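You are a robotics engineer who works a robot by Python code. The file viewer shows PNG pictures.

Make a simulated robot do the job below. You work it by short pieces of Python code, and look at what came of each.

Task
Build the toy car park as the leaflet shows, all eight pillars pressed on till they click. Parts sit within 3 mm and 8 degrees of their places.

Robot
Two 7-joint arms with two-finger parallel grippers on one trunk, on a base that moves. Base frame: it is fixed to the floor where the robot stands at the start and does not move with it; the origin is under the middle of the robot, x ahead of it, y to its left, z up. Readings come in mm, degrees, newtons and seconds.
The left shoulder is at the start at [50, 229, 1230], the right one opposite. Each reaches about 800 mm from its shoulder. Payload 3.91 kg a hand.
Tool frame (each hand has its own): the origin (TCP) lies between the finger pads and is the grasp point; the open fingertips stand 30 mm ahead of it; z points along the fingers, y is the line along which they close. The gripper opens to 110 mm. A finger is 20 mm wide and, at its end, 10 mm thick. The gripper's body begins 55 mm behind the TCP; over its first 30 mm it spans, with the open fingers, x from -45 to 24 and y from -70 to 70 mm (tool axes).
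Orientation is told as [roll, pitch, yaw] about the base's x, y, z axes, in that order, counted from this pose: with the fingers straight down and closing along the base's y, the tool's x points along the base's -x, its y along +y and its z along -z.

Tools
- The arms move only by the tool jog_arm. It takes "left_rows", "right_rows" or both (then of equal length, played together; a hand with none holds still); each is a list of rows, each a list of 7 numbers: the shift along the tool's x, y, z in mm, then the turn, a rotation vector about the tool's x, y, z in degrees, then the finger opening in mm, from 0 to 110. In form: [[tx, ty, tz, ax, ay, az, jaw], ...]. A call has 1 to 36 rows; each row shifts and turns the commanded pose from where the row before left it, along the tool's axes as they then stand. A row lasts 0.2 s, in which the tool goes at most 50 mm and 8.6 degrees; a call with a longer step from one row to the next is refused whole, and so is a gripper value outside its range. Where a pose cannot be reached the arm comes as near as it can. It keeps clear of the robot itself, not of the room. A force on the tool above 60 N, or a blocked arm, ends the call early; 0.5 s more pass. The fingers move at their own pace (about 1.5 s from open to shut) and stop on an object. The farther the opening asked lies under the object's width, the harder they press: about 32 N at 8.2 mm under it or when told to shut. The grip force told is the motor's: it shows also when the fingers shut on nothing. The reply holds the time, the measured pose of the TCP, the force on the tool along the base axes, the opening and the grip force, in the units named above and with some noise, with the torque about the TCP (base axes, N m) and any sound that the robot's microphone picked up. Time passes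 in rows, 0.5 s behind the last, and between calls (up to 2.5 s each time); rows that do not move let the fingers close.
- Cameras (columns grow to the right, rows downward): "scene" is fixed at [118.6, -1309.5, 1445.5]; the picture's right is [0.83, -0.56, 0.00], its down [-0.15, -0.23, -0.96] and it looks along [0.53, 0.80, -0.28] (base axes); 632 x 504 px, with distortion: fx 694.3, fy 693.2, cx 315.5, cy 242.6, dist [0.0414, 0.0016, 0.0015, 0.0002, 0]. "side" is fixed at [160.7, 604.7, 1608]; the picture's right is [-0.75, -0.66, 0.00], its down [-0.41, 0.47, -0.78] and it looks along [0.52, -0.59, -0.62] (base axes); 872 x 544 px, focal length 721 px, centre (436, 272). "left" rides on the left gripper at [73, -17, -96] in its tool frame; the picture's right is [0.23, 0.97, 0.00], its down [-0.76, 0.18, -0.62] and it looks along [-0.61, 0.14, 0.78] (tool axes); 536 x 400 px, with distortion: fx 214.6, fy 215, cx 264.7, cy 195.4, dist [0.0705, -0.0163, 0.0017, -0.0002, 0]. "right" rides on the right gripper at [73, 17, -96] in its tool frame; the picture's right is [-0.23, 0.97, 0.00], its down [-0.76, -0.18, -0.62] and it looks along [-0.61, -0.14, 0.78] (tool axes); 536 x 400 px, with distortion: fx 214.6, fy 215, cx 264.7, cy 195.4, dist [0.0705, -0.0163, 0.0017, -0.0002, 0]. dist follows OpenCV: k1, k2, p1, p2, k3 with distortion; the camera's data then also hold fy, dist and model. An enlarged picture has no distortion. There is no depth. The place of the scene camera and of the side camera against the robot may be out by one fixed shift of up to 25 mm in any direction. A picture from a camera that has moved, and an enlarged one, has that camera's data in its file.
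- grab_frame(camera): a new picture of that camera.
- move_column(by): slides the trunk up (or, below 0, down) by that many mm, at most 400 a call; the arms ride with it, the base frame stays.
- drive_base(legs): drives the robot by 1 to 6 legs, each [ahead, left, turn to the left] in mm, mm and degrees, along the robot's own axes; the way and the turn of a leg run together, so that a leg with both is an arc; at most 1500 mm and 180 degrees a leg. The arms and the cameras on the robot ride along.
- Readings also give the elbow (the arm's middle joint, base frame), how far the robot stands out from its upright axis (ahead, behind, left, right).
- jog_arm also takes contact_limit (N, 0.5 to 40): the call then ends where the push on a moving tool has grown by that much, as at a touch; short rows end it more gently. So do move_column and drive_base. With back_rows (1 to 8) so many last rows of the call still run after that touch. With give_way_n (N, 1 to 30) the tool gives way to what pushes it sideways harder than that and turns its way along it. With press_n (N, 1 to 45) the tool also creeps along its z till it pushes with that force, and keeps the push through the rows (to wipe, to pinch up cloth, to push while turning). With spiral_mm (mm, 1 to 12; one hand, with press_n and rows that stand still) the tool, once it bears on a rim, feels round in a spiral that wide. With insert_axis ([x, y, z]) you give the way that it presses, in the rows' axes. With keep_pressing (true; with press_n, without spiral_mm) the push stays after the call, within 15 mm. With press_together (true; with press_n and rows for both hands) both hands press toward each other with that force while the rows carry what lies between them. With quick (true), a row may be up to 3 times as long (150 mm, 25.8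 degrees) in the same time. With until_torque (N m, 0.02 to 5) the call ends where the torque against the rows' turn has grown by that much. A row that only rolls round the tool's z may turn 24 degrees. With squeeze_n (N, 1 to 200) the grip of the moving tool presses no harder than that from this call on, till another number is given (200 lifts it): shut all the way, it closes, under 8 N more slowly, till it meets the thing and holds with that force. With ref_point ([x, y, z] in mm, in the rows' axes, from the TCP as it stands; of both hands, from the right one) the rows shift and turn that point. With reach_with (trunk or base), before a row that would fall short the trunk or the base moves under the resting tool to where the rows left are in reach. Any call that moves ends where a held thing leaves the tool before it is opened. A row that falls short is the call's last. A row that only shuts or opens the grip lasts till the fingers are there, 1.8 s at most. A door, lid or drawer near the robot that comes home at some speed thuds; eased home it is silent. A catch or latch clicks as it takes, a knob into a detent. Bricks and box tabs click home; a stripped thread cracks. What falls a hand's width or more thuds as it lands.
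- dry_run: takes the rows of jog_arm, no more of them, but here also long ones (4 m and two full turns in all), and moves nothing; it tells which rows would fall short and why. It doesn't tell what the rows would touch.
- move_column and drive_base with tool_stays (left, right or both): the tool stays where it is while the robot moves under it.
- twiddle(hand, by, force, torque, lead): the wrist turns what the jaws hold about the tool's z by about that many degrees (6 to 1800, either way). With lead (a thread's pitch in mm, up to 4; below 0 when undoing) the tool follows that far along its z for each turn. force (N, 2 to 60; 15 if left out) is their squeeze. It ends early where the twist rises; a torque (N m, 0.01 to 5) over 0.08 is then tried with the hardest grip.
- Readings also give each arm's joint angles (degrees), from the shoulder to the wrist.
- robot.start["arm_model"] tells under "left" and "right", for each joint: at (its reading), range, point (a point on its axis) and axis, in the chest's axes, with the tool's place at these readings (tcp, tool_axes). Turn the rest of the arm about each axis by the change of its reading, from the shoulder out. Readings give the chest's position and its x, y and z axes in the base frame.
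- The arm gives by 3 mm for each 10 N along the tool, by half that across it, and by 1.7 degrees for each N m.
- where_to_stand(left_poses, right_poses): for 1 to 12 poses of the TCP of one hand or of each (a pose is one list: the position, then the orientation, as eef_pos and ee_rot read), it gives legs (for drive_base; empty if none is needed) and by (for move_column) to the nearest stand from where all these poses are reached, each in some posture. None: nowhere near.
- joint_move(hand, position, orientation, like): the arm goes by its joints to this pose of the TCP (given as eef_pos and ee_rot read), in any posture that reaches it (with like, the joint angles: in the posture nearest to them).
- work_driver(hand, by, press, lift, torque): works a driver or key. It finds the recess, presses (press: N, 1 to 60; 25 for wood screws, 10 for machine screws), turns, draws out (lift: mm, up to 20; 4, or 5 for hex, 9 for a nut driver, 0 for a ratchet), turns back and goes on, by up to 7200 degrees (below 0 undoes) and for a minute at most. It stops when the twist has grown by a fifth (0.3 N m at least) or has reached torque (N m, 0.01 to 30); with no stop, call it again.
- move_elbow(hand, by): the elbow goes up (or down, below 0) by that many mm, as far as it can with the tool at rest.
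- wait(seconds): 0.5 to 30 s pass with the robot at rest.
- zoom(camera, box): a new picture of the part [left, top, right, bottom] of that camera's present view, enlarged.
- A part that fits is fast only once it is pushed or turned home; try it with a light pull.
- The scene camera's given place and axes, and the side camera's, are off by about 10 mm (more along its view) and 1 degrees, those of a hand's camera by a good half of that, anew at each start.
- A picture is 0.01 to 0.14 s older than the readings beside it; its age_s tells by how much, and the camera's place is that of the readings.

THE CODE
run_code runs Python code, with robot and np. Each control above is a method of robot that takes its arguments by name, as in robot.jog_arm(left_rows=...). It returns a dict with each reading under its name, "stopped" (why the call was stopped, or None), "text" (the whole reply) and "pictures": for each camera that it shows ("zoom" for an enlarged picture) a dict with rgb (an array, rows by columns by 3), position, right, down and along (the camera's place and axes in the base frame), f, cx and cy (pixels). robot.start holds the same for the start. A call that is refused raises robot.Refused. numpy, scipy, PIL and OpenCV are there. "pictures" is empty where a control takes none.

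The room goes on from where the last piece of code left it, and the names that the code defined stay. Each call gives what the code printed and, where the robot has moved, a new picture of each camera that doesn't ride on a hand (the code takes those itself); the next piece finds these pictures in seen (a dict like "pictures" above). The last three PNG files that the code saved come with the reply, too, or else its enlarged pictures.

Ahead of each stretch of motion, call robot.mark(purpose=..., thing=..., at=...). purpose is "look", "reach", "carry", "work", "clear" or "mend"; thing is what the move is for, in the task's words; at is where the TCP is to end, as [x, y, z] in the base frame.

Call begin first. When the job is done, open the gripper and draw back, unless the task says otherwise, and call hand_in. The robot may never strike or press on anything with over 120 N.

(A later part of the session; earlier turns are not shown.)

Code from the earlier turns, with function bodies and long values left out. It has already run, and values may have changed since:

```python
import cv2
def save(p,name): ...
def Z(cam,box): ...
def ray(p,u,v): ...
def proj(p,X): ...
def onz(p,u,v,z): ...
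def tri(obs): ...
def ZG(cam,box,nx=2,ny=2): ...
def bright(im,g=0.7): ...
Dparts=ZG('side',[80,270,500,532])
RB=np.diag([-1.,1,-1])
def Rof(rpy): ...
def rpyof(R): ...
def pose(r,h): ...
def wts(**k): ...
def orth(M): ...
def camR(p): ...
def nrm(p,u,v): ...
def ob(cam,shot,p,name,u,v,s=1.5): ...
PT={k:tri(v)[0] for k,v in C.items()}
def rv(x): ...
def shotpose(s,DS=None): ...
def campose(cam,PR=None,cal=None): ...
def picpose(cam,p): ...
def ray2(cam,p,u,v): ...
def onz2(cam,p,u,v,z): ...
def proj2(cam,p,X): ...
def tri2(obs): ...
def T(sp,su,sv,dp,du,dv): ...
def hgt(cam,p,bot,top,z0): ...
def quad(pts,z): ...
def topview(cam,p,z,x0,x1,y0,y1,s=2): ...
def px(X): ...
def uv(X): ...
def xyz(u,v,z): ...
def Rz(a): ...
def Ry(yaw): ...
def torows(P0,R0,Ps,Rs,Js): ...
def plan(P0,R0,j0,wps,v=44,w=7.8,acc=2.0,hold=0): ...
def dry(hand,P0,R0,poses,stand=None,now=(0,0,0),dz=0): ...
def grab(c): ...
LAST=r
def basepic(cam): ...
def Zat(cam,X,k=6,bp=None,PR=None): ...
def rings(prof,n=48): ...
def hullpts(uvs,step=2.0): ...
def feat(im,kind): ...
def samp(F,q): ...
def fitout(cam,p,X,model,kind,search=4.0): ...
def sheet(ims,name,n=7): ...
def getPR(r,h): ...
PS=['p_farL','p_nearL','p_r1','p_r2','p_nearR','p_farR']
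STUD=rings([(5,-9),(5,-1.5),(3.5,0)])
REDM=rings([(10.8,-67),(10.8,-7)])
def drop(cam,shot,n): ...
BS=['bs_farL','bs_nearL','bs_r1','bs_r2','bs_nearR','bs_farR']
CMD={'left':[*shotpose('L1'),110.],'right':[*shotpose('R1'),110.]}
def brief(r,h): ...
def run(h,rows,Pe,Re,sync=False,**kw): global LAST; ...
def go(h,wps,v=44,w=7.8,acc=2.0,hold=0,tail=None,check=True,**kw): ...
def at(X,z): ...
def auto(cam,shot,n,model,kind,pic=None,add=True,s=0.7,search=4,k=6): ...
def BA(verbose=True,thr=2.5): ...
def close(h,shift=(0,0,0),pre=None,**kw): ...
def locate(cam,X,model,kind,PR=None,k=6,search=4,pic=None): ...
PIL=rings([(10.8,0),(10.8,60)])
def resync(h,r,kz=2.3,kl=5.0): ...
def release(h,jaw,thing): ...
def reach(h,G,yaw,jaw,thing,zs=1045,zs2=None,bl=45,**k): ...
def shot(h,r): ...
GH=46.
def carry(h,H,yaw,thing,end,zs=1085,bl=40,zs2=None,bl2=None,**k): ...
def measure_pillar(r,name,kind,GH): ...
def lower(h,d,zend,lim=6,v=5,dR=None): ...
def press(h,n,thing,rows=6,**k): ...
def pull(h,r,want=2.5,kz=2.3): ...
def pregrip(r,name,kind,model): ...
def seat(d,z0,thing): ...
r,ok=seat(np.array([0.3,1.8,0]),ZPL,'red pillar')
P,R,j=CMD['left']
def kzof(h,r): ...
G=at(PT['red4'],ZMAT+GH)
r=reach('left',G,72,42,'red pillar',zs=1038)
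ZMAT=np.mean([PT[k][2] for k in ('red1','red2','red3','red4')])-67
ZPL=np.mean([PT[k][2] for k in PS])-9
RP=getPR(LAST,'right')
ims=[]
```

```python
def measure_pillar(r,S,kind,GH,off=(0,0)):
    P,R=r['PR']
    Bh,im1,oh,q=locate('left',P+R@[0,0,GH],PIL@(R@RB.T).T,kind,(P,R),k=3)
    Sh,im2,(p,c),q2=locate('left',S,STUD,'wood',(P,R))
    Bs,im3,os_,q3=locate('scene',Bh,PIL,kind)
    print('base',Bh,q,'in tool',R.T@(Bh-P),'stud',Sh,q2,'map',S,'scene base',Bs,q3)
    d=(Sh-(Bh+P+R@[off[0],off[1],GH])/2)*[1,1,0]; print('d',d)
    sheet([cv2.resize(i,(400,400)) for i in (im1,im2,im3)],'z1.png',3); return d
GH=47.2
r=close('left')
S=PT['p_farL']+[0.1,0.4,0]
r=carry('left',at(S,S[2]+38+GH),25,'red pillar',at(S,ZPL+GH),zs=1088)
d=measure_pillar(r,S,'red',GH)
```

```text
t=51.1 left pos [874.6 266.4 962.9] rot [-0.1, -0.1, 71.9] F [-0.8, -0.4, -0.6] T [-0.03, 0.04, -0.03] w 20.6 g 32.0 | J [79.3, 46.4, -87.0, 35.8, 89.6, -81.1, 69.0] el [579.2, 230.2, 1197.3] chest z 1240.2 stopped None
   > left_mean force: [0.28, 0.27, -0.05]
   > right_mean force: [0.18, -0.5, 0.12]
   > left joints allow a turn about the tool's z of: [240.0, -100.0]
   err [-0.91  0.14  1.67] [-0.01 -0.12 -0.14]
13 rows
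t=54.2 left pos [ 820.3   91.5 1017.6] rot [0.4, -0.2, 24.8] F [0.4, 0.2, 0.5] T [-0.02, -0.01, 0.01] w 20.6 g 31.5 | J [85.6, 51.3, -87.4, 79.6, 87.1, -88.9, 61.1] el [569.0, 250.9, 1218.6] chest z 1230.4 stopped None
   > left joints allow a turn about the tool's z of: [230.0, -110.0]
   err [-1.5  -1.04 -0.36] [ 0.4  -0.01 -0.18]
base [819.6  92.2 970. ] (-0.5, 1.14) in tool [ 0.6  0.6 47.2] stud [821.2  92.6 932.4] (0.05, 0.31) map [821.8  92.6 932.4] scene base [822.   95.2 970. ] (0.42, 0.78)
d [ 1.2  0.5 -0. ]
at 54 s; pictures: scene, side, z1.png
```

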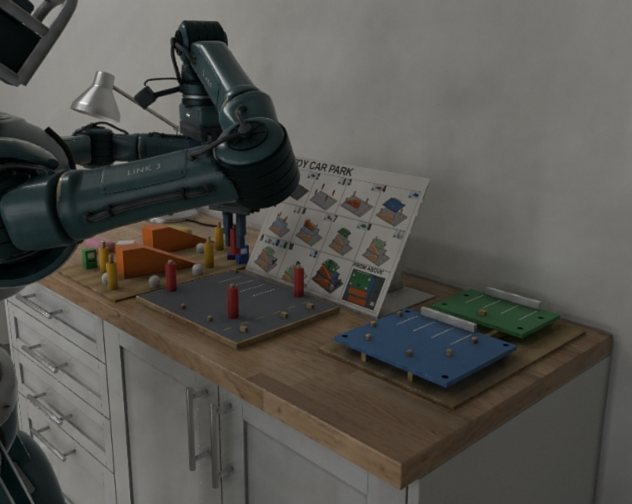

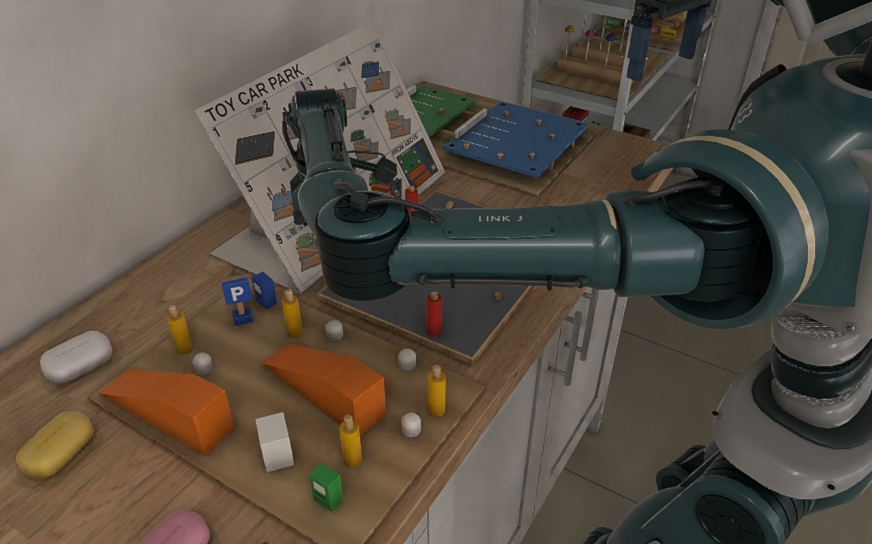

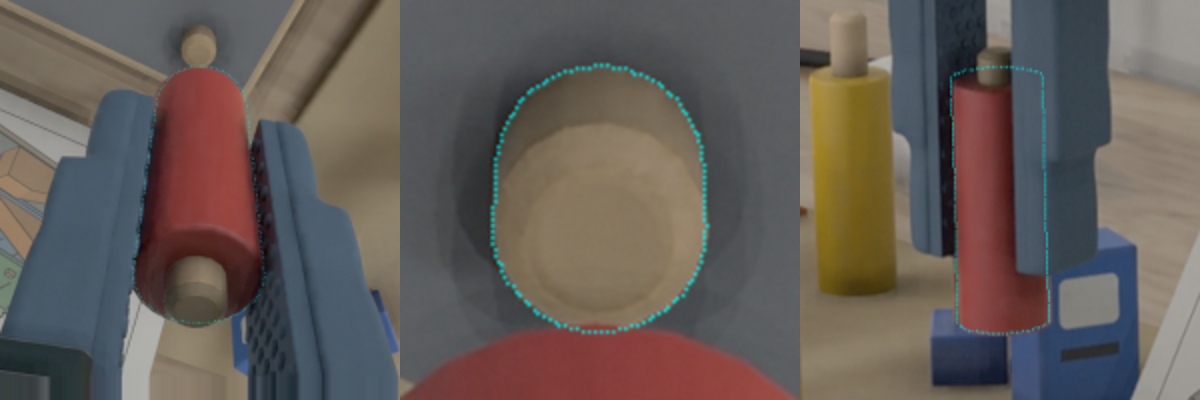

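```python
r,ok=seat(d,ZPL,'red pillar'); print(ok)
```

```text
12 rows
t=57.1 left pos [822.8  92.7 976.2] rot [0.3, 0.0, 24.8] F [-0.7, -1.2, -0.2] T [-0.1, 0.07, 0.03] w 20.6 g 31.9 | J [82.5, 50.5, -89.9, 77.8, 86.3, -83.6, 60.3] el [570.6, 249.7, 1203.2] chest z 1230.3 stopped stopped in row 12 (left hand): the force on the tool changed by as much as was asked; the commanded pose now lies on the row's line, as far along as the tool got
   > left joints allow a turn about the tool's z of: [230.0, -110.0]
   > stopped in row 12 (left hand): the force on the tool changed by as much as was asked; the commanded pose now lies on the row's line, as far along as the tool got
gap 6.084025044235432
NOT IN
False
at 57 s; pictures: scene, side
```

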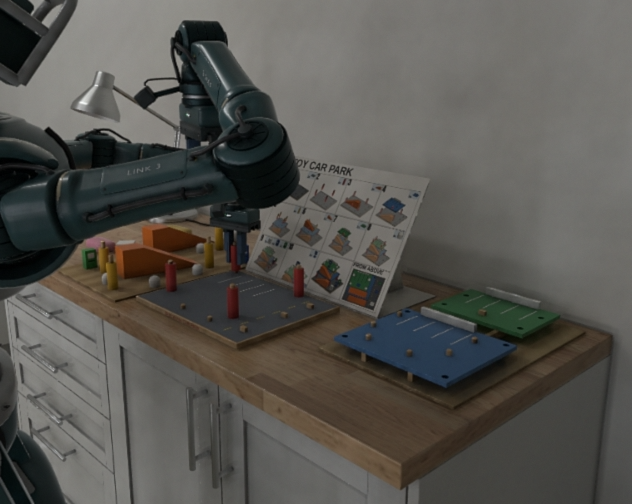

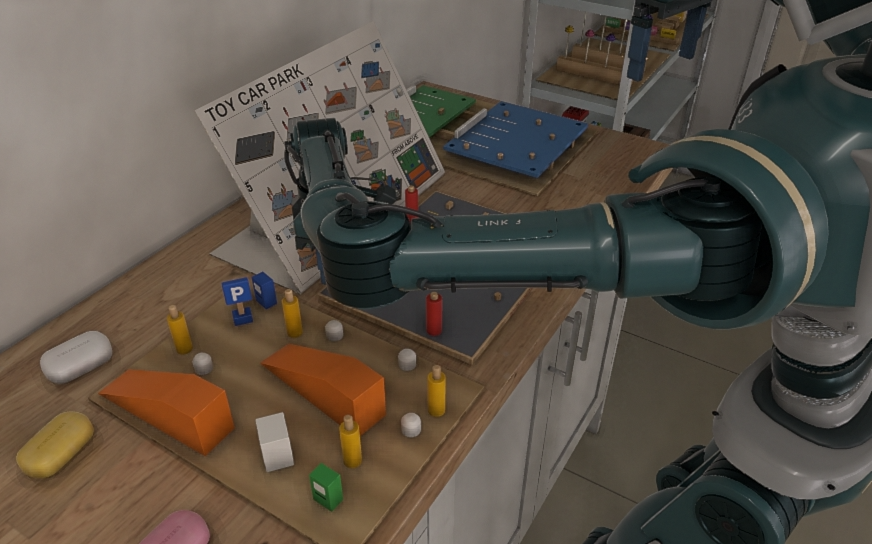

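```python
P,R=r['PR']; print(P, P+R@[0,0,GH])
p=Zat('scene',at(S,945)); save(bright(p['rgb']),'z1.png')
r=go('left',[(P+[-1.0,0,-1.5],None,0),(at(P+[-1.0,0,0],ZPL+GH-0.5),None,0)],v=2.5,acc=1,check=False,contact_limit=8)
print('gap',r['PR'][0][2]-GH-ZPL)
```

```text
[822.8  92.9 976.6] [822.8  93.1 929.4]
4 rows
t=58.3 left pos [821.8  92.2 971.2] rot [0.3, -0.1, 24.8] F [-1.4, 0.4, 0.9] T [-0.04, 0.0, 0.02] w 20.6 g 32.0 | J [81.1, 50.5, -88.5, 78.0, 85.3, -83.8, 60.4] el [568.0, 248.5, 1193.2] chest z 1227.1 stopped None
   > left joints allow a turn about the tool's z of: [230.0, -110.0]
   err [-0.02 -0.32  1.06] [ 0.13 -0.03 -0.  ]
gap 0.5587377131582798
at 58 s; pictures: scene, side, z1.png
```

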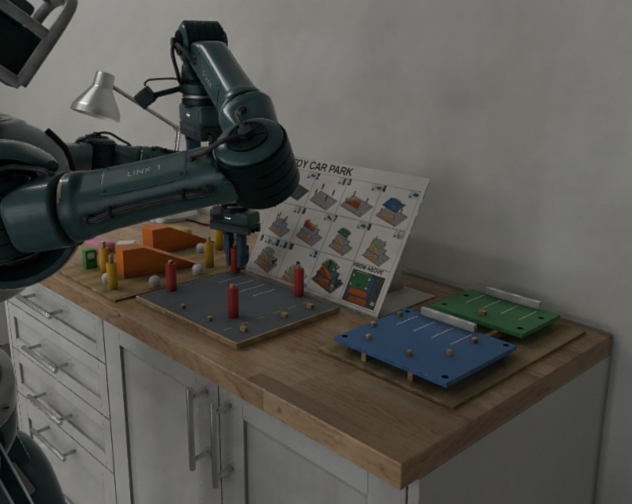

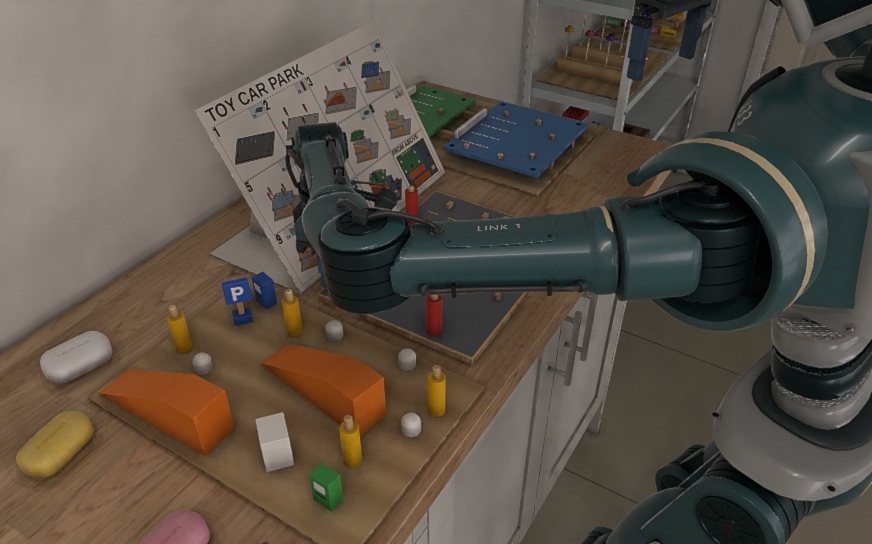

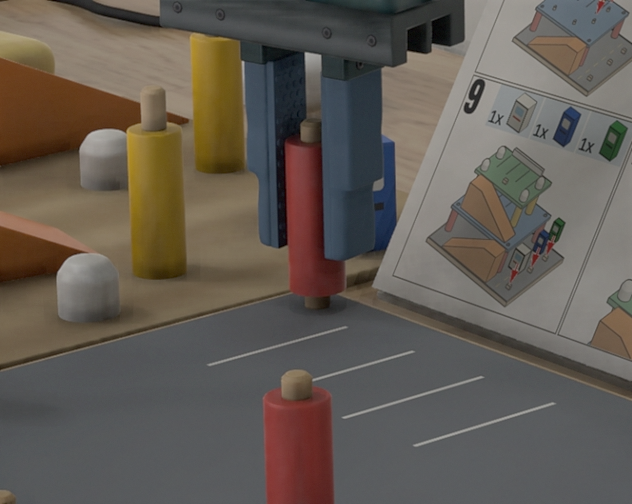

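```python
r=press('left',14,'red pillar',rows=4); z1=r['PR'][0][2]; print('gap',z1-GH-ZPL)
if 'heard' in r['text']:
    r=pull('left',r,want=2.0,kz=2.3); print('rise',r['PR'][0][2]-z1); resync('left',r,3)
```

```text
t=59.5 left pos [822.9  93.6 970. ] rot [0.1, -0.2, 24.9] F [1.2, 1.6, 14.5] T [-0.11, 0.29, -0.1] w 20.6 g 31.9 | J [80.8, 50.4, -88.2, 77.6, 85.3, -83.5, 60.1] el [568.1, 245.1, 1191.2] chest z 1229.3 stopped None
   > left_mean force: [0.58, 0.81, 10.16]
   > right_mean force: [-0.09, -0.14, 0.27]
   > left joints allow a turn about the tool's z of: [230.0, -110.0]
   > heard: snap
   err [ 1.05  0.36 -0.01] [-0.12 -0.24  0.03]
gap -0.510904646038739
t=60.8 left pos [822.9  93.6 970. ] rot [0.0, -0.2, 24.8] F [2.9, -1.7, 1.9] T [-0.03, 0.01, -0.03] w 20.6 g 32.1 | J [80.8, 50.7, -88.1, 78.0, 85.2, -83.6, 60.3] el [567.4, 248.2, 1195.3] chest z 1229.3 stopped None
   > left_mean force: [2.75, -1.08, 1.83]
   > right_mean force: [-0.16, 0.13, -0.1]
   > left joints allow a turn about the tool's z of: [230.0, -110.0]
   err [-0.02  0.01  0.03] [-0.2  -0.26 -0.05]
rise 0.0260232204454951
at 61 s; pictures: scene, side
```

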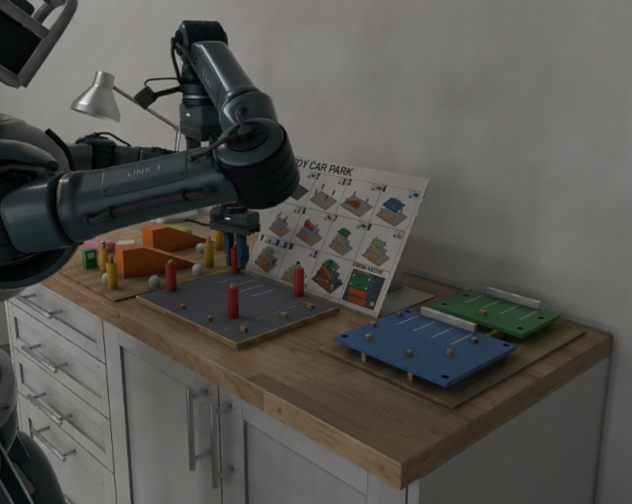

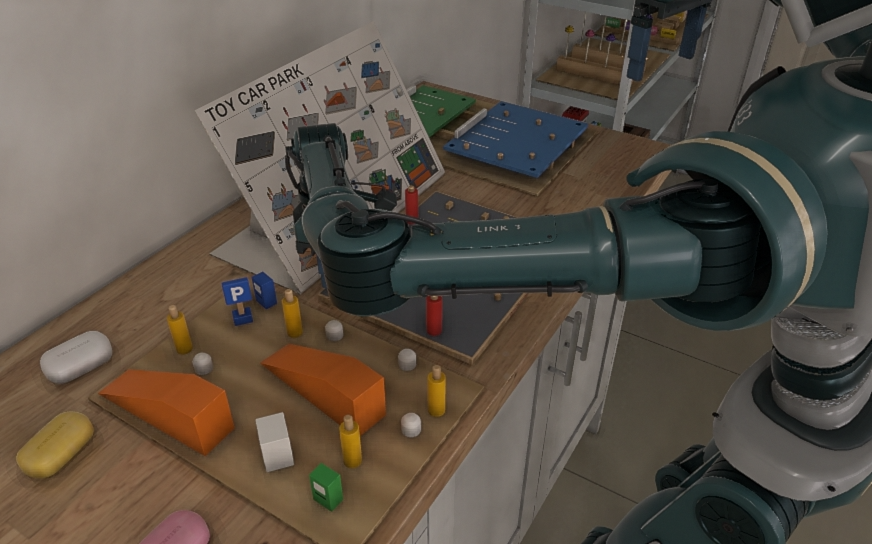

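```python
P,R,j=CMD['left']
r=run('left',[[0,0,-1.7,0,0,0,0]]+[[0,0,0,0,0,0,0]]*3,r['PR'][0],R); resync('left',r,3)
def rect(p,src,W,H,m=40):
    dst=np.float32([[m,m],[W+m,m],[W+m,H+m],[m,H+m]])
    return cv2.warpPerspective(p['rgb'],cv2.getPerspectiveTransform(np.float32(src),dst),(W+2*m,H+2*m),flags=cv2.INTER_CUBIC)
Sab=Z('scene',[325,255,400,315]); save(cv2.resize(bright(Sab['rgb'],.55),None,fx=2,fy=2,interpolation=cv2.INTER_CUBIC),'z1.png')
```

```text
t=61.7 left pos [821.3  94.  969.7] rot [0.0, -0.1, 24.9] F [1.0, -0.3, -2.2] T [-0.03, 0.02, -0.02] w 20.6 g 32.0 | J [80.8, 50.8, -88.1, 78.3, 85.2, -83.6, 60.4] el [565.2, 247.9, 1195.6] chest z 1229.3 stopped None
   > left_mean force: [1.87, -1.47, -1.2]
   > right_mean force: [0.03, -0.12, 0.25]
   > left joints allow a turn about the tool's z of: [230.0, -110.0]
   err [-0.86  0.17 -0.33] [-0.18 -0.21  0.05]
at 62 s; pictures: scene, side, z1.png
```

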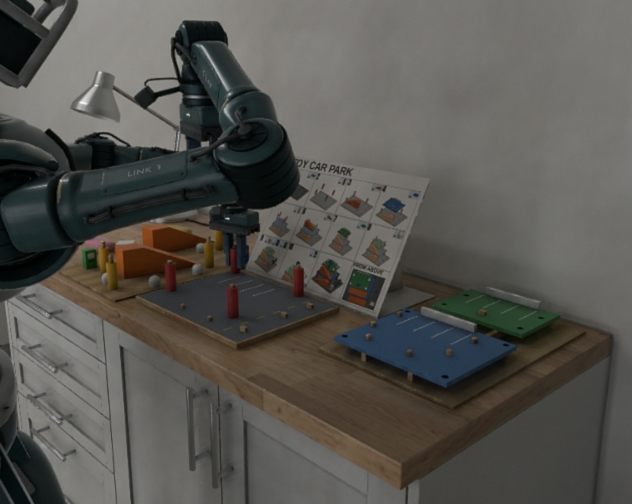

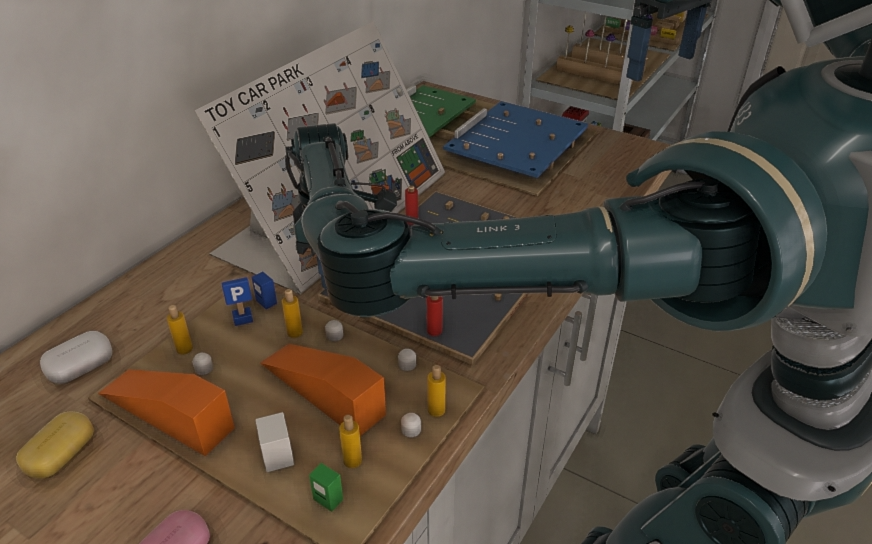

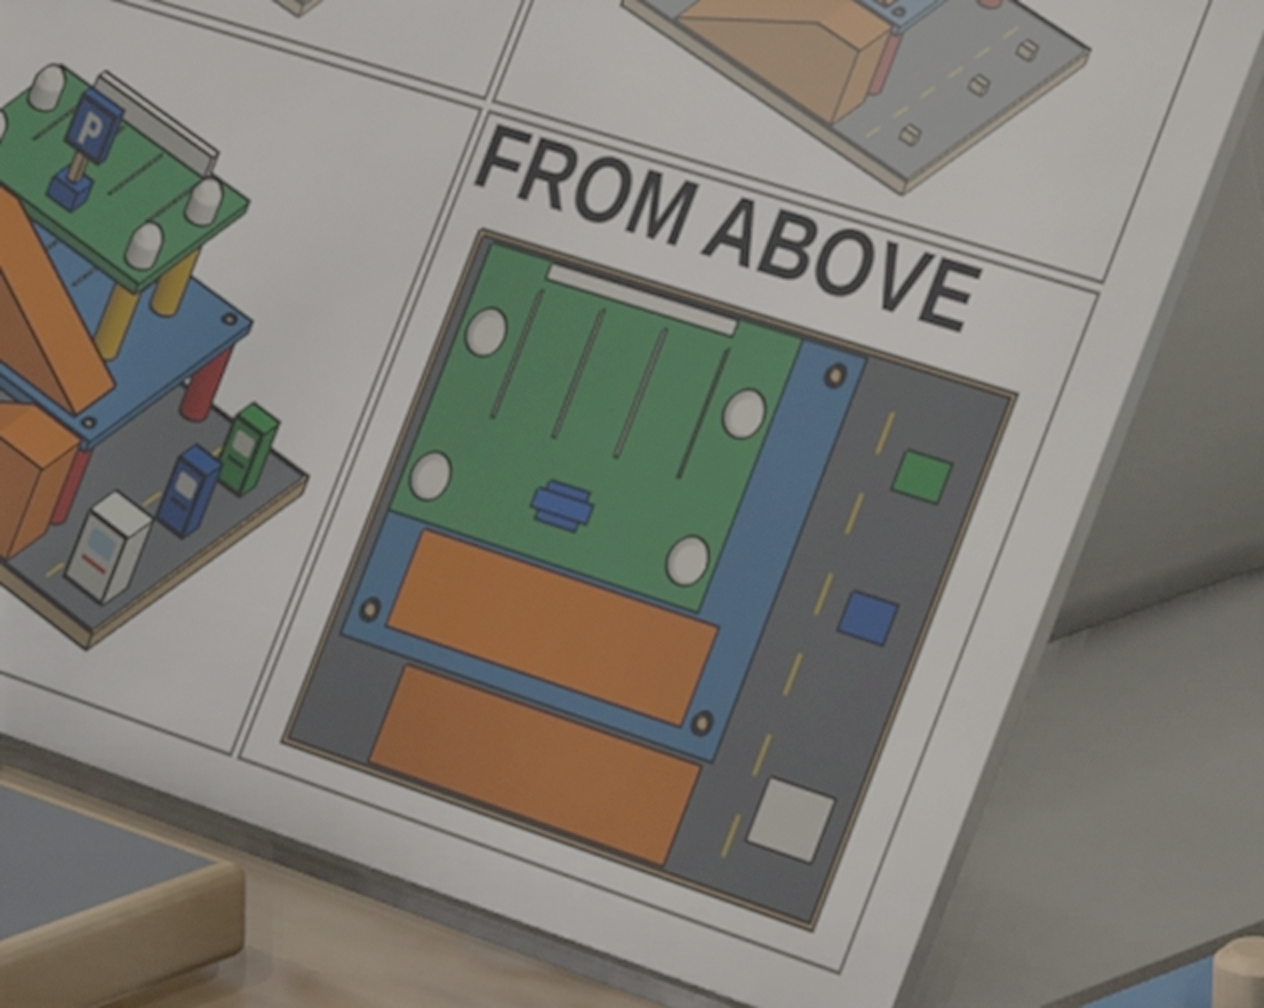

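```python
def frame(o,a,b):
    "origin o, v axis from b (right) to a (left)"
    v=(a-b)[:2]; v=v/np.linalg.norm(v); return o[:2].copy(),np.array([v[1],-v[0]]),v
def loc(F,X): return np.array([(X[:2]-F[0])@F[1],(X[:2]-F[0])@F[2]])
cen=np.mean([PT[k] for k in ('p_farL','p_nearL','p_nearR','p_farR')],0)
FP=frame(cen,PT['p_farL']+PT['p_nearL'],PT['p_farR']+PT['p_nearR'])
cb=np.mean([PT[k] for k in ('bh_farL','bh_nearL','bh_nearR','bh_farR')],0)
FB=frame(cb,PT['bh_farL']+PT['bh_nearL'],PT['bh_farR']+PT['bh_nearR'])
print('plate',cen,np.degrees(np.arctan2(FP[1][1],FP[1][0])),'blue',cb,np.degrees(np.arctan2(FB[1][1],FB[1][0])))
LP={k:loc(FP,PT[k]) for k in PS+['k1','k2','k3']}; LB={k:loc(FB,PT[k]) for k in BS+['bh_farL','bh_nearL','bh_nearR','bh_farR']}
for k,v in {**LP,**LB}.items(): print(k,v)
src=np.array([(370,609),(702,722),(835,375),(487,332),(744,413),(431,476),(687,560)],float)
dst=np.array([LP['p_nearL'],LP['p_nearR'],LP['p_farR'],LB['bs_farL'],LB['bs_farR'],LB['bs_nearL'],LB['bs_nearR']])
src=np.vstack([src,[(922,476),(868,618),(791,819)]]); dst=np.vstack([dst,[LP['k3'],LP['k2'],LP['k1']]])
Hm,_=cv2.findHomography(src,dst)
hm=lambda q: cv2.perspectiveTransform(np.array([q],float),Hm)[0]
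print('resid',np.abs(hm(src)-dst).max(1))
for n,q in dict(plate=[(481,229),(1018,394),(812,930),(281,741)],ramp1=[(405,665),(700,766),(665,865),(370,761)],ramp2=[(424,529),(719,627),(682,725),(387,626)],green=[(388,510),(700,611),(802,338)],blue=[(340,633),(714,762),(867,357)],booth=[(771,777),(835,798),(812,862),(748,840)],sign=[(562,505)]).items(): print(n,hm(q).tolist().__repr__()[:0],hm(q).ravel())
for n,pts in dict(A=[(1260,448),(1135,543),(1015,456),(1141,364)],B=[(601,501),(472,615),(345,546),(477,434)]).items():
    print(n,[onz2('side',Dparts,*q,ZMAT+68)[:2] for q in pts])
print(PT['rA_1'],PT['rA_2'],PT['rB_1'],PT['rB_2'])
print('A tip',onz2('side',Dparts,749,387,ZMAT+.7),onz2('side',Dparts,866,309,ZMAT+.7))
```

```text
plate [755.2 -28.7 932.3] 10.2505356559195 blue [ 898.2 -463.2  939.1] 9.819147726221843
p_farL [ 87.  107.1]
p_nearL [-87.  107.1]
p_r1 [-131.    -1.1]
p_r2 [-131.   -91.2]
p_nearR [ -87.  -107.1]
p_farR [  87.  -107.1]
k1 [-115.9 -176.3]
k2 [ -16.  -176.1]
k3 [  53.9 -176.2]
bs_farL [ 57.  102.1]
bs_nearL [-17. 102.]
bs_r1 [-66.9  69. ]
bs_r2 [-66.9 -21.1]
bs_nearR [-16.9 -64. ]
bs_farR [ 57.  -63.9]
bh_farL [ 86.8 107.1]
bh_nearL [-86.8 107. ]
bh_nearR [ -87.1 -107.1]
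bh_farR [  87.1 -107. ]
resid [0.2 0.3 0.3 0.2 0.1 0.2 0.2 0.1 0.4 0.2]
plate  [ 104.1  129.3  103.6 -211.3 -160.5 -210.6 -160.8  129.2]
ramp1  [-106.9   74.  -106.4 -115.3 -155.  -117.  -155.5   72.7]
ramp2  [-42.4  93.9 -42.2 -96.2 -91.1 -96.6 -92.1  93.4]
green  [-39.2 119.4 -37.9 -82.2  99.1 -80.4]
blue  [-102.6  119.4 -102.5 -122.2   99.5 -120.7]
booth  [-100.4 -156.7 -100.  -195.8 -131.2 -196.6 -131.4 -157.3]
sign  [-10.8  19.2]
A [array([598.1, 211.1]), array([598.6, 259.6]), array([648.1, 259.9]), array([648.2, 210.5])]
B [array([721.9, 348.8]), array([713.5, 396.5]), array([760.8, 405.8]), array([770.1, 357.2])]
[598.7 210.7 982.7] [598.7 259.4 982.7] [722.5 348.6 982.7] [713.6 396.4 982.7]
A tip [787.8 259.  915.6] [788.  210.5 915.6]
at 62 s; pictures: none, as the robot has not moved
```

```python
GR=50.
G=np.array([598.5+65,235.05,ZMAT+GR])
def plate2w(F,u,v,z): return np.r_[F[0]+u*F[1]+v*F[2],z]
T1=plate2w(FP,-131,-116.2+65,ZPL+GR)
P0,R0,_=CMD['left']
print(dry('left',P0,R0,[(at(P0,1060),25),(at(G,1060),0),(G,0),(at(G,1080),0),(at(T1,1080),100.5),(T1,100.5)]))
r=release('left',42,'red pillar'); CMD['left'][0]=r['PR'][0]
r=reach('left',G,-0.1,72,'ramp',zs=1038)
p=Z('left',[60,0,480,313]); save(bright(p['rgb']),'z1.png')
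```

```text
left hand would fall short: row 6 (row 6: joint 3, 7 at its end (1 is at the shoulder); short by 45.0 mm and 0.0 degrees; another posture of the arm reaches the last pose; with reach_with the robot looks for a place from which the rows are in reach)
t=62.5 left pos [820.7  94.3 972.1] rot [0.0, -0.1, 24.9] F [-0.5, -1.0, 0.0] T [-0.05, -0.02, -0.02] w 41.4 g 0.1 | J [80.9, 50.8, -88.0, 78.2, 85.3, -83.8, 60.3] el [566.7, 249.3, 1194.4] chest z 1229.3 stopped None
   > left_mean force: [0.03, -0.46, -0.41]
   > right_mean force: [0.2, -0.21, 0.25]
   > left joints allow a turn about the tool's z of: [230.0, -110.0]
   err [-0.32  0.35  1.88] [-0.21 -0.21  0.04]
11 rows
t=65.1 left pos [664.5 233.8 963.5] rot [0.2, 0.0, -0.4] F [0.3, 0.5, 0.1] T [-0.01, -0.02, 0.0] w 72.2 g 0.1 | J [75.8, 88.6, -89.5, 108.6, 85.1, -77.1, 28.1] el [396.8, 354.2, 1221.4] chest z 1229.6 stopped None
   > left joints allow a turn about the tool's z of: [200.0, -140.0]
   err [ 1.34 -0.85 -1.86] [ 0.16 -0.   -0.22]
at 65 s; pictures: scene, side, z1.png
```

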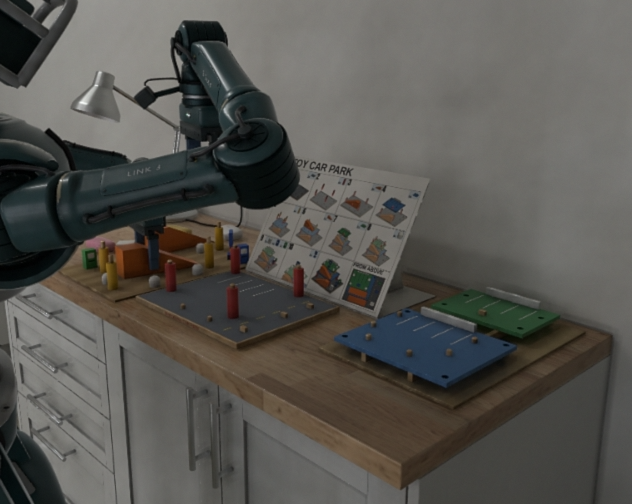

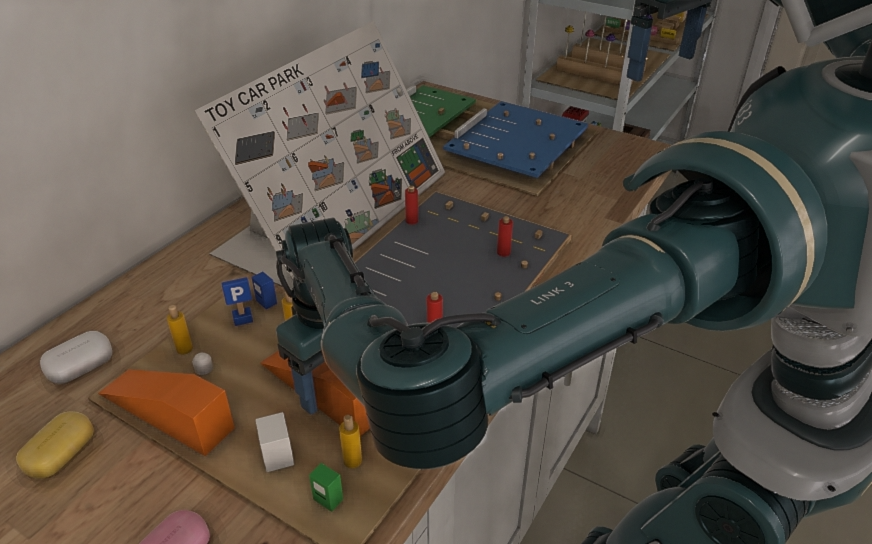

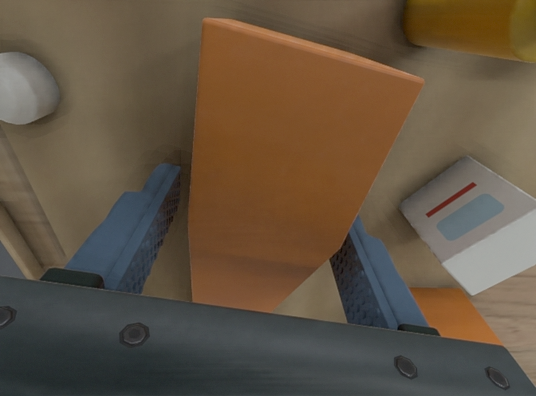

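```python
P,R=r['PR']; s=shot('left',r)
ims=[];Cn=[]
for n in ('rA_1','rA_2'):
    p=Zat('left',PT[n],PR=(P,R)); q=proj2('left',p,PT[n])[0]; v=bright(p['rgb']).copy(); cv2.circle(v,tuple(int(a) for a in q),2,(0,255,0),-1); ims.append(v); Cn.append(p); print(q)
save(np.hstack(ims),'z1.png')
print('map in tool',R.T@(PT['rA_1']-P),R.T@(PT['rA_2']-P))
```

```text
[270.  100.5]
[270.9 196.4]
map in tool [ 66.  -23.8 -19.7] [ 66.2  24.9 -19.6]
at 65 s; pictures: z1.png
```

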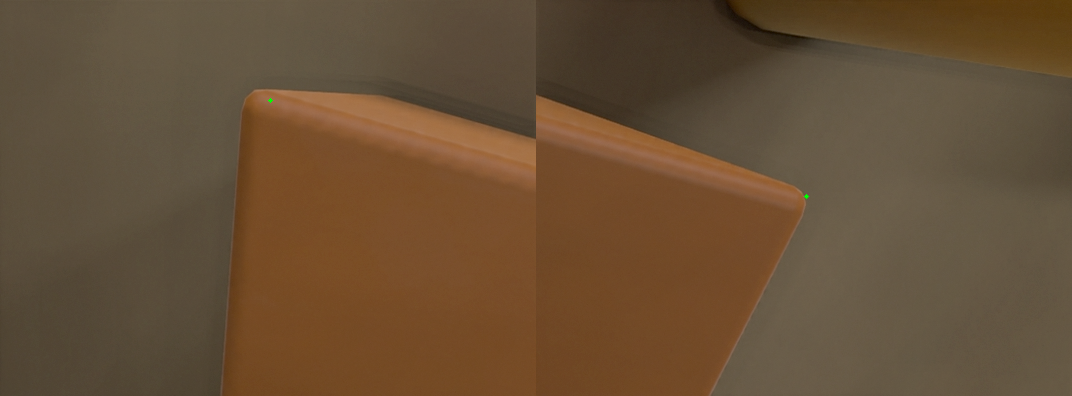

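```python
for p,q in zip(Cn,[(243,92),(274,193)]): print(R.T@(onz2('left',p,*q,ZMAT+68)-P))
GR=P[2]-ZMAT; XH=66.2; print(GR)
def drive(legs):
    global LAST
    r=robot.drive_base(legs=legs); LAST=r; brief(r,'left'); print('robot',r['robot x, y, heading'],r['chest position'])
    for h in ('left','right'):
        P,R=getPR(r,h); CMD[h]=[P,R,CMD[h][2]]
    r['PR']=tuple(CMD['left'][:2]); return r
def basepose(r):
    A=np.array(r['chest axes']); hd=(np.degrees(np.arctan2(A[0,1],A[0,0]))*2+r['robot x, y, heading'][2])/3
    return (np.array(r['chest position'][:2])*2+r['robot x, y, heading'][:2])/3,hd
def leg(r,dxy,turn=0):
    b,hd=basepose(r); a=np.radians(hd+turn/2); k=1 if abs(turn)<1e-6 else np.radians(turn/2)/np.sin(np.radians(turn/2))
    return [float(k*(dxy[0]*np.cos(a)+dxy[1]*np.sin(a))),float(k*(-dxy[0]*np.sin(a)+dxy[1]*np.cos(a))),float(turn)]
r=close('left')
T1=plate2w(FP,-131,-116.2+XH,ZPL+GR)+[1,0,0]
robot.mark(purpose='carry',thing='ramp',at=T1.tolist())
P,R,j=CMD['left']
r=go('left',[(at(P,1040),R,0,10),(at(P,1075),Ry(100.5),0)],v=36)
print(r['left_contact_force'],r['left_ft_torque'])
lg=leg(r,(T1-r['PR'][0])[:2]); print(lg)
r=drive([lg])
save(bright(grab('right')['rgb']),'z1.png')
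```

```text
[ 66.  -24.9 -19.9]
[ 66.4  24.9 -19.8]
48.14427898925965
t=66.3 left pos [664.1 234.5 964.3] rot [0.2, 0.0, -0.4] F [0.1, 0.3, -0.2] T [0.0, -0.03, -0.02] w 49.8 g 31.4 | J [75.8, 88.7, -89.4, 108.6, 85.2, -77.2, 28.1] el [396.8, 354.2, 1221.4] chest z 1229.6 stopped None
   > left_mean force: [0.21, -0.1, 0.22]
   > right_mean force: [-0.05, -0.11, 0.05]
   > left joints allow a turn about the tool's z of: [200.0, -140.0]
   err [ 1.12 -0.53 -0.82] [ 0.15 -0.07 -0.27]
17 rows
t=70.2 left pos [ 664.5  234.8 1073.2] rot [-0.1, -0.1, 100.4] F [0.1, 0.4, -1.7] T [-0.03, 0.04, 0.02] w 49.8 g 31.4 | J [80.0, 90.0, -73.4, 110.2, 92.1, -96.1, 128.5] el [390.6, 356.6, 1230.3] chest z 1229.6 stopped None
   > left joints allow a turn about the tool's z of: [300.0, -40.0]
   err [ 1.08  0.27 -1.68] [ 0.14 -0.08 -0.15]
[0.1, 0.4, -1.7] [-0.03, 0.04, 0.02]
[17.756117278981, -337.27300154077597, 0.0]
t=73.8 left pos [ 635.4 -100.4 1073.9] rot [-0.1, -0.1, 100.1] F [0.2, 0.4, -3.0] T [-0.04, 0.0, 0.0] w 49.8 g 32.0 | J [80.0, 90.0, -73.5, 110.2, 92.1, -96.1, 128.5] el [362.0, 21.0, 1230.9] chest z 1228.0 stopped None
robot [218.5, -505.5, -8.1] [220.0, -500.6, 1228.0]
at 74 s; pictures: scene, side, z1.png
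```

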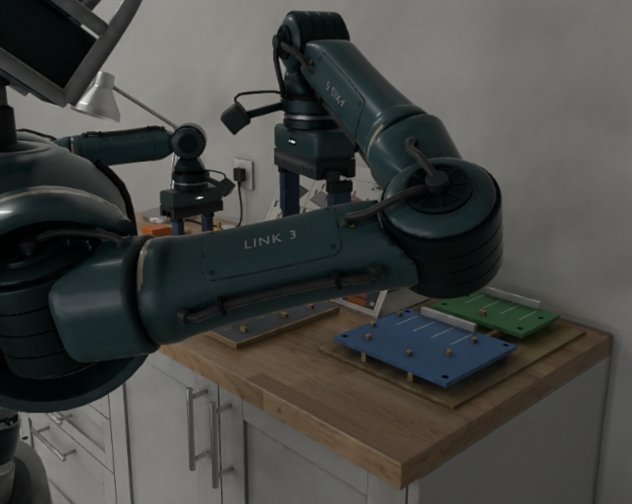

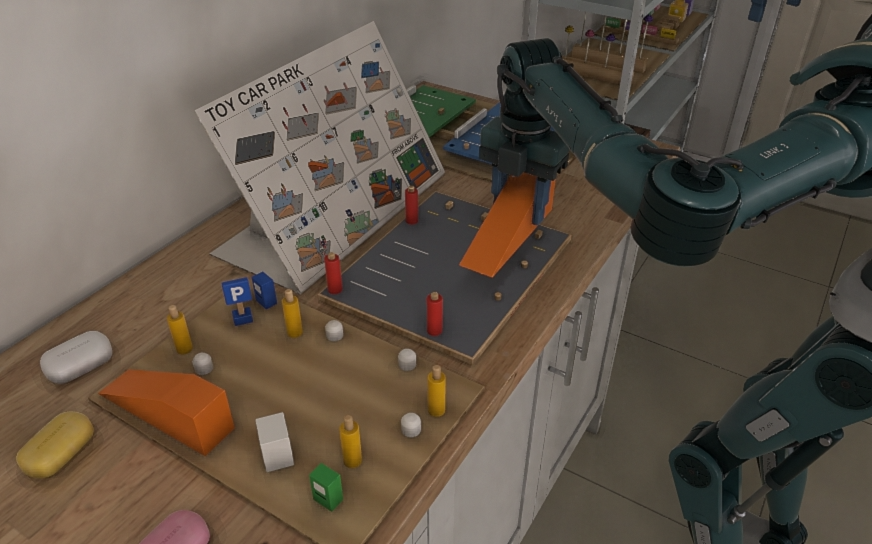

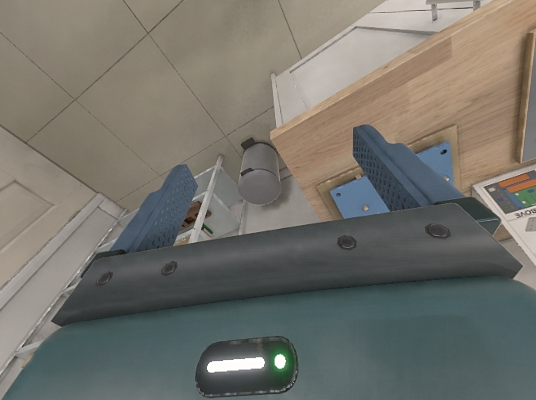

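```python
def fitframe(L,W):
    L=np.array(L); W=np.array(W)[:,:2]; lc,wc=L.mean(0),W.mean(0); A=(W-wc).T@(L-lc); a=np.arctan2(A[1,0]-A[0,1],A[0,0]+A[1,1])
    u=np.array([np.cos(a),np.sin(a)]); v=np.array([-u[1],u[0]]); o=wc-lc[0]*u-lc[1]*v; F=(o,u,v)
    print('frame',o,'angle',round(np.degrees(a),2),'resid',np.linalg.norm(W-(o+L[:,:1]*u+L[:,1:]*v),axis=1)); return F
def ang(F): return np.degrees(np.arctan2(F[1][1],F[1][0]))
Ls=[];Ws=[];ims=[]
for n in ['p_r1','p_r2']:
    X,im,_,q=locate('side',plate2w(FP,*LP[n],ZPL+9),STUD,'wood'); Ls.append(LP[n]);Ws.append(X);ims.append(im); print(n,X,q)
for n in ['p_nearL','p_farL','p_farR']:
    X,im,_,q=locate('side',plate2w(FP,*LP[n],ZPL),PIL,'red'); Ls.append(LP[n]);Ws.append(X);ims.append(im); print(n,X,q)
FP0=FP; FP=fitframe(Ls,Ws)
P,R=r['PR']
RAMP=np.array([[XH-x,y,GR-z] for x,z in [(0,0),(0,68),(50,68),(190,0.5),(190,0)] for y in (-25,25)],float)
def overlay(cam,pts,c,k=4,PR=None,g=.6,sc=1):
    p=Zat(cam,c,k=k,PR=PR); v=cv2.resize(bright(p['rgb'],g),None,fx=sc,fy=sc,interpolation=cv2.INTER_CUBIC)
    for q in proj2(cam,p,pts): cv2.circle(v,(int(round((q[0]+.5)*sc-.5)),int(round((q[1]+.5)*sc-.5))),2,(0,255,0),-1)
    return p,v
p,v=overlay('side',P+RAMP@R.T,P+R@[-30,0,30],k=4,sc=2); save(v,'z2.png'); Dr=p
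print(proj2('side',p,P+RAMP@R.T)*2+.5)
sheet(ims,'z1.png',5)
print('bin',onz2('right',grab('right'),260,175,250))
```

```text
p_r1 [627.  -53.3 932.3] (-0.01, 0.14)
p_r2 [ 643.6 -141.9  932.3] (0.03, 0.12)
p_nearL [650.3  61.2 923.3] (0.04, 0.24)
p_farL [821.1  93.2 923.3] (-0.05, 0.32)
p_farR [ 860.4 -117.1  923.3] (-0.11, 0.31)
frame [755.4 -28. ] angle 10.64 resid [0.1 0.1 0.2 0.1 0.3]
[[ 979.6  338.5]
 [1223.   415.3]
 [1008.8   20.8]
 [1262.7   94.5]
 [ 883.9  140.8]
 [1143.9  219.5]
 [ 475.8  859. ]
 [ 741.3  957.6]
 [ 475.7  861.4]
 [ 741.2  960. ]]
bin [1128.1 -921.7  250. ]
at 74 s; pictures: z2.png, z1.png
```

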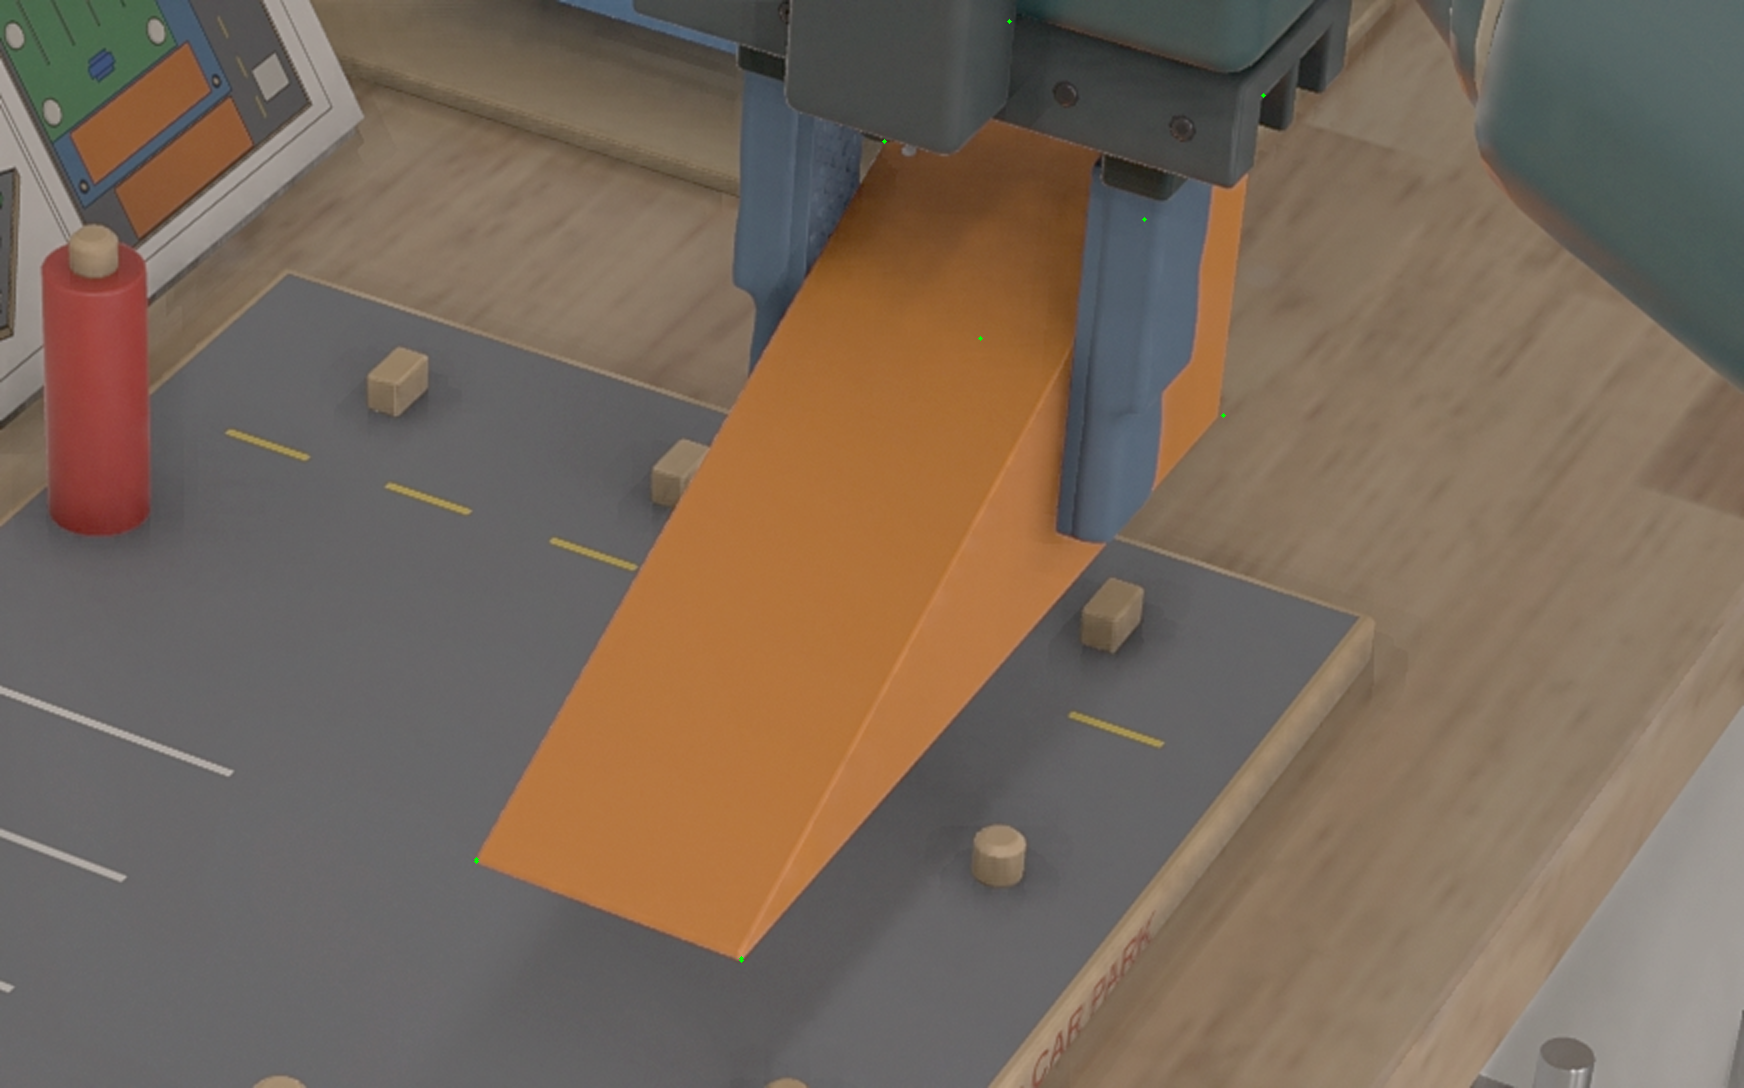

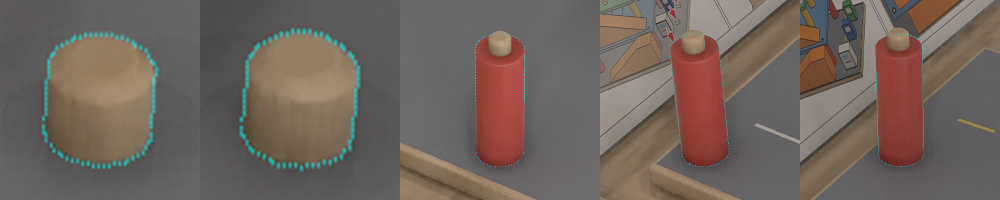

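```python
T1=plate2w(FP,-131,-116.15+XH,ZPL+GR); YT=ang(FP)+90; print(T1,YT)
r=go('left',[(at(T1,1045),Ry(YT),0,10),(at(T1,T1[2]+14),None,0)],v=30)
P,R=r['PR']; print(P-T1,rpyof(R))
goal=at(T1,P[2])+RAMP@Ry(YT).T
p,v=overlay('side',goal,P+R@[-30,0,30],k=4,sc=2); save(v,'z2.png')
print(proj2('side',p,goal)*2+.5)
```

```text
[ 635.9 -101.3  971.5] 100.6447141955619
5 rows
t=75.5 left pos [ 636.8 -101.3  986. ] rot [-0.1, -0.2, 100.7] F [-0.1, -0.5, -2.8] T [-0.04, 0.03, 0.01] w 49.8 g 32.5 | J [70.4, 89.2, -80.1, 109.6, 86.4, -80.9, 129.3] el [367.4, 20.5, 1222.9] chest z 1228.9 stopped None
   > left joints allow a turn about the tool's z of: [300.0, -40.0]
   err [ 0.71 -0.14  0.43] [ 0.17 -0.06  0.01]
[ 0.7 -0.1 14.4] [ -0.1  -0.2 100.7]
[[ 975.2  319.8]
 [1206.8  398.2]
 [1000.9   32.3]
 [1242.   108.4]
 [ 883.3  159.6]
 [1129.9  240.6]
 [ 502.2  862.6]
 [ 754.1  962.1]
 [ 502.1  864.7]
 [ 754.   964.2]]
at 76 s; pictures: scene, side, z2.png
```

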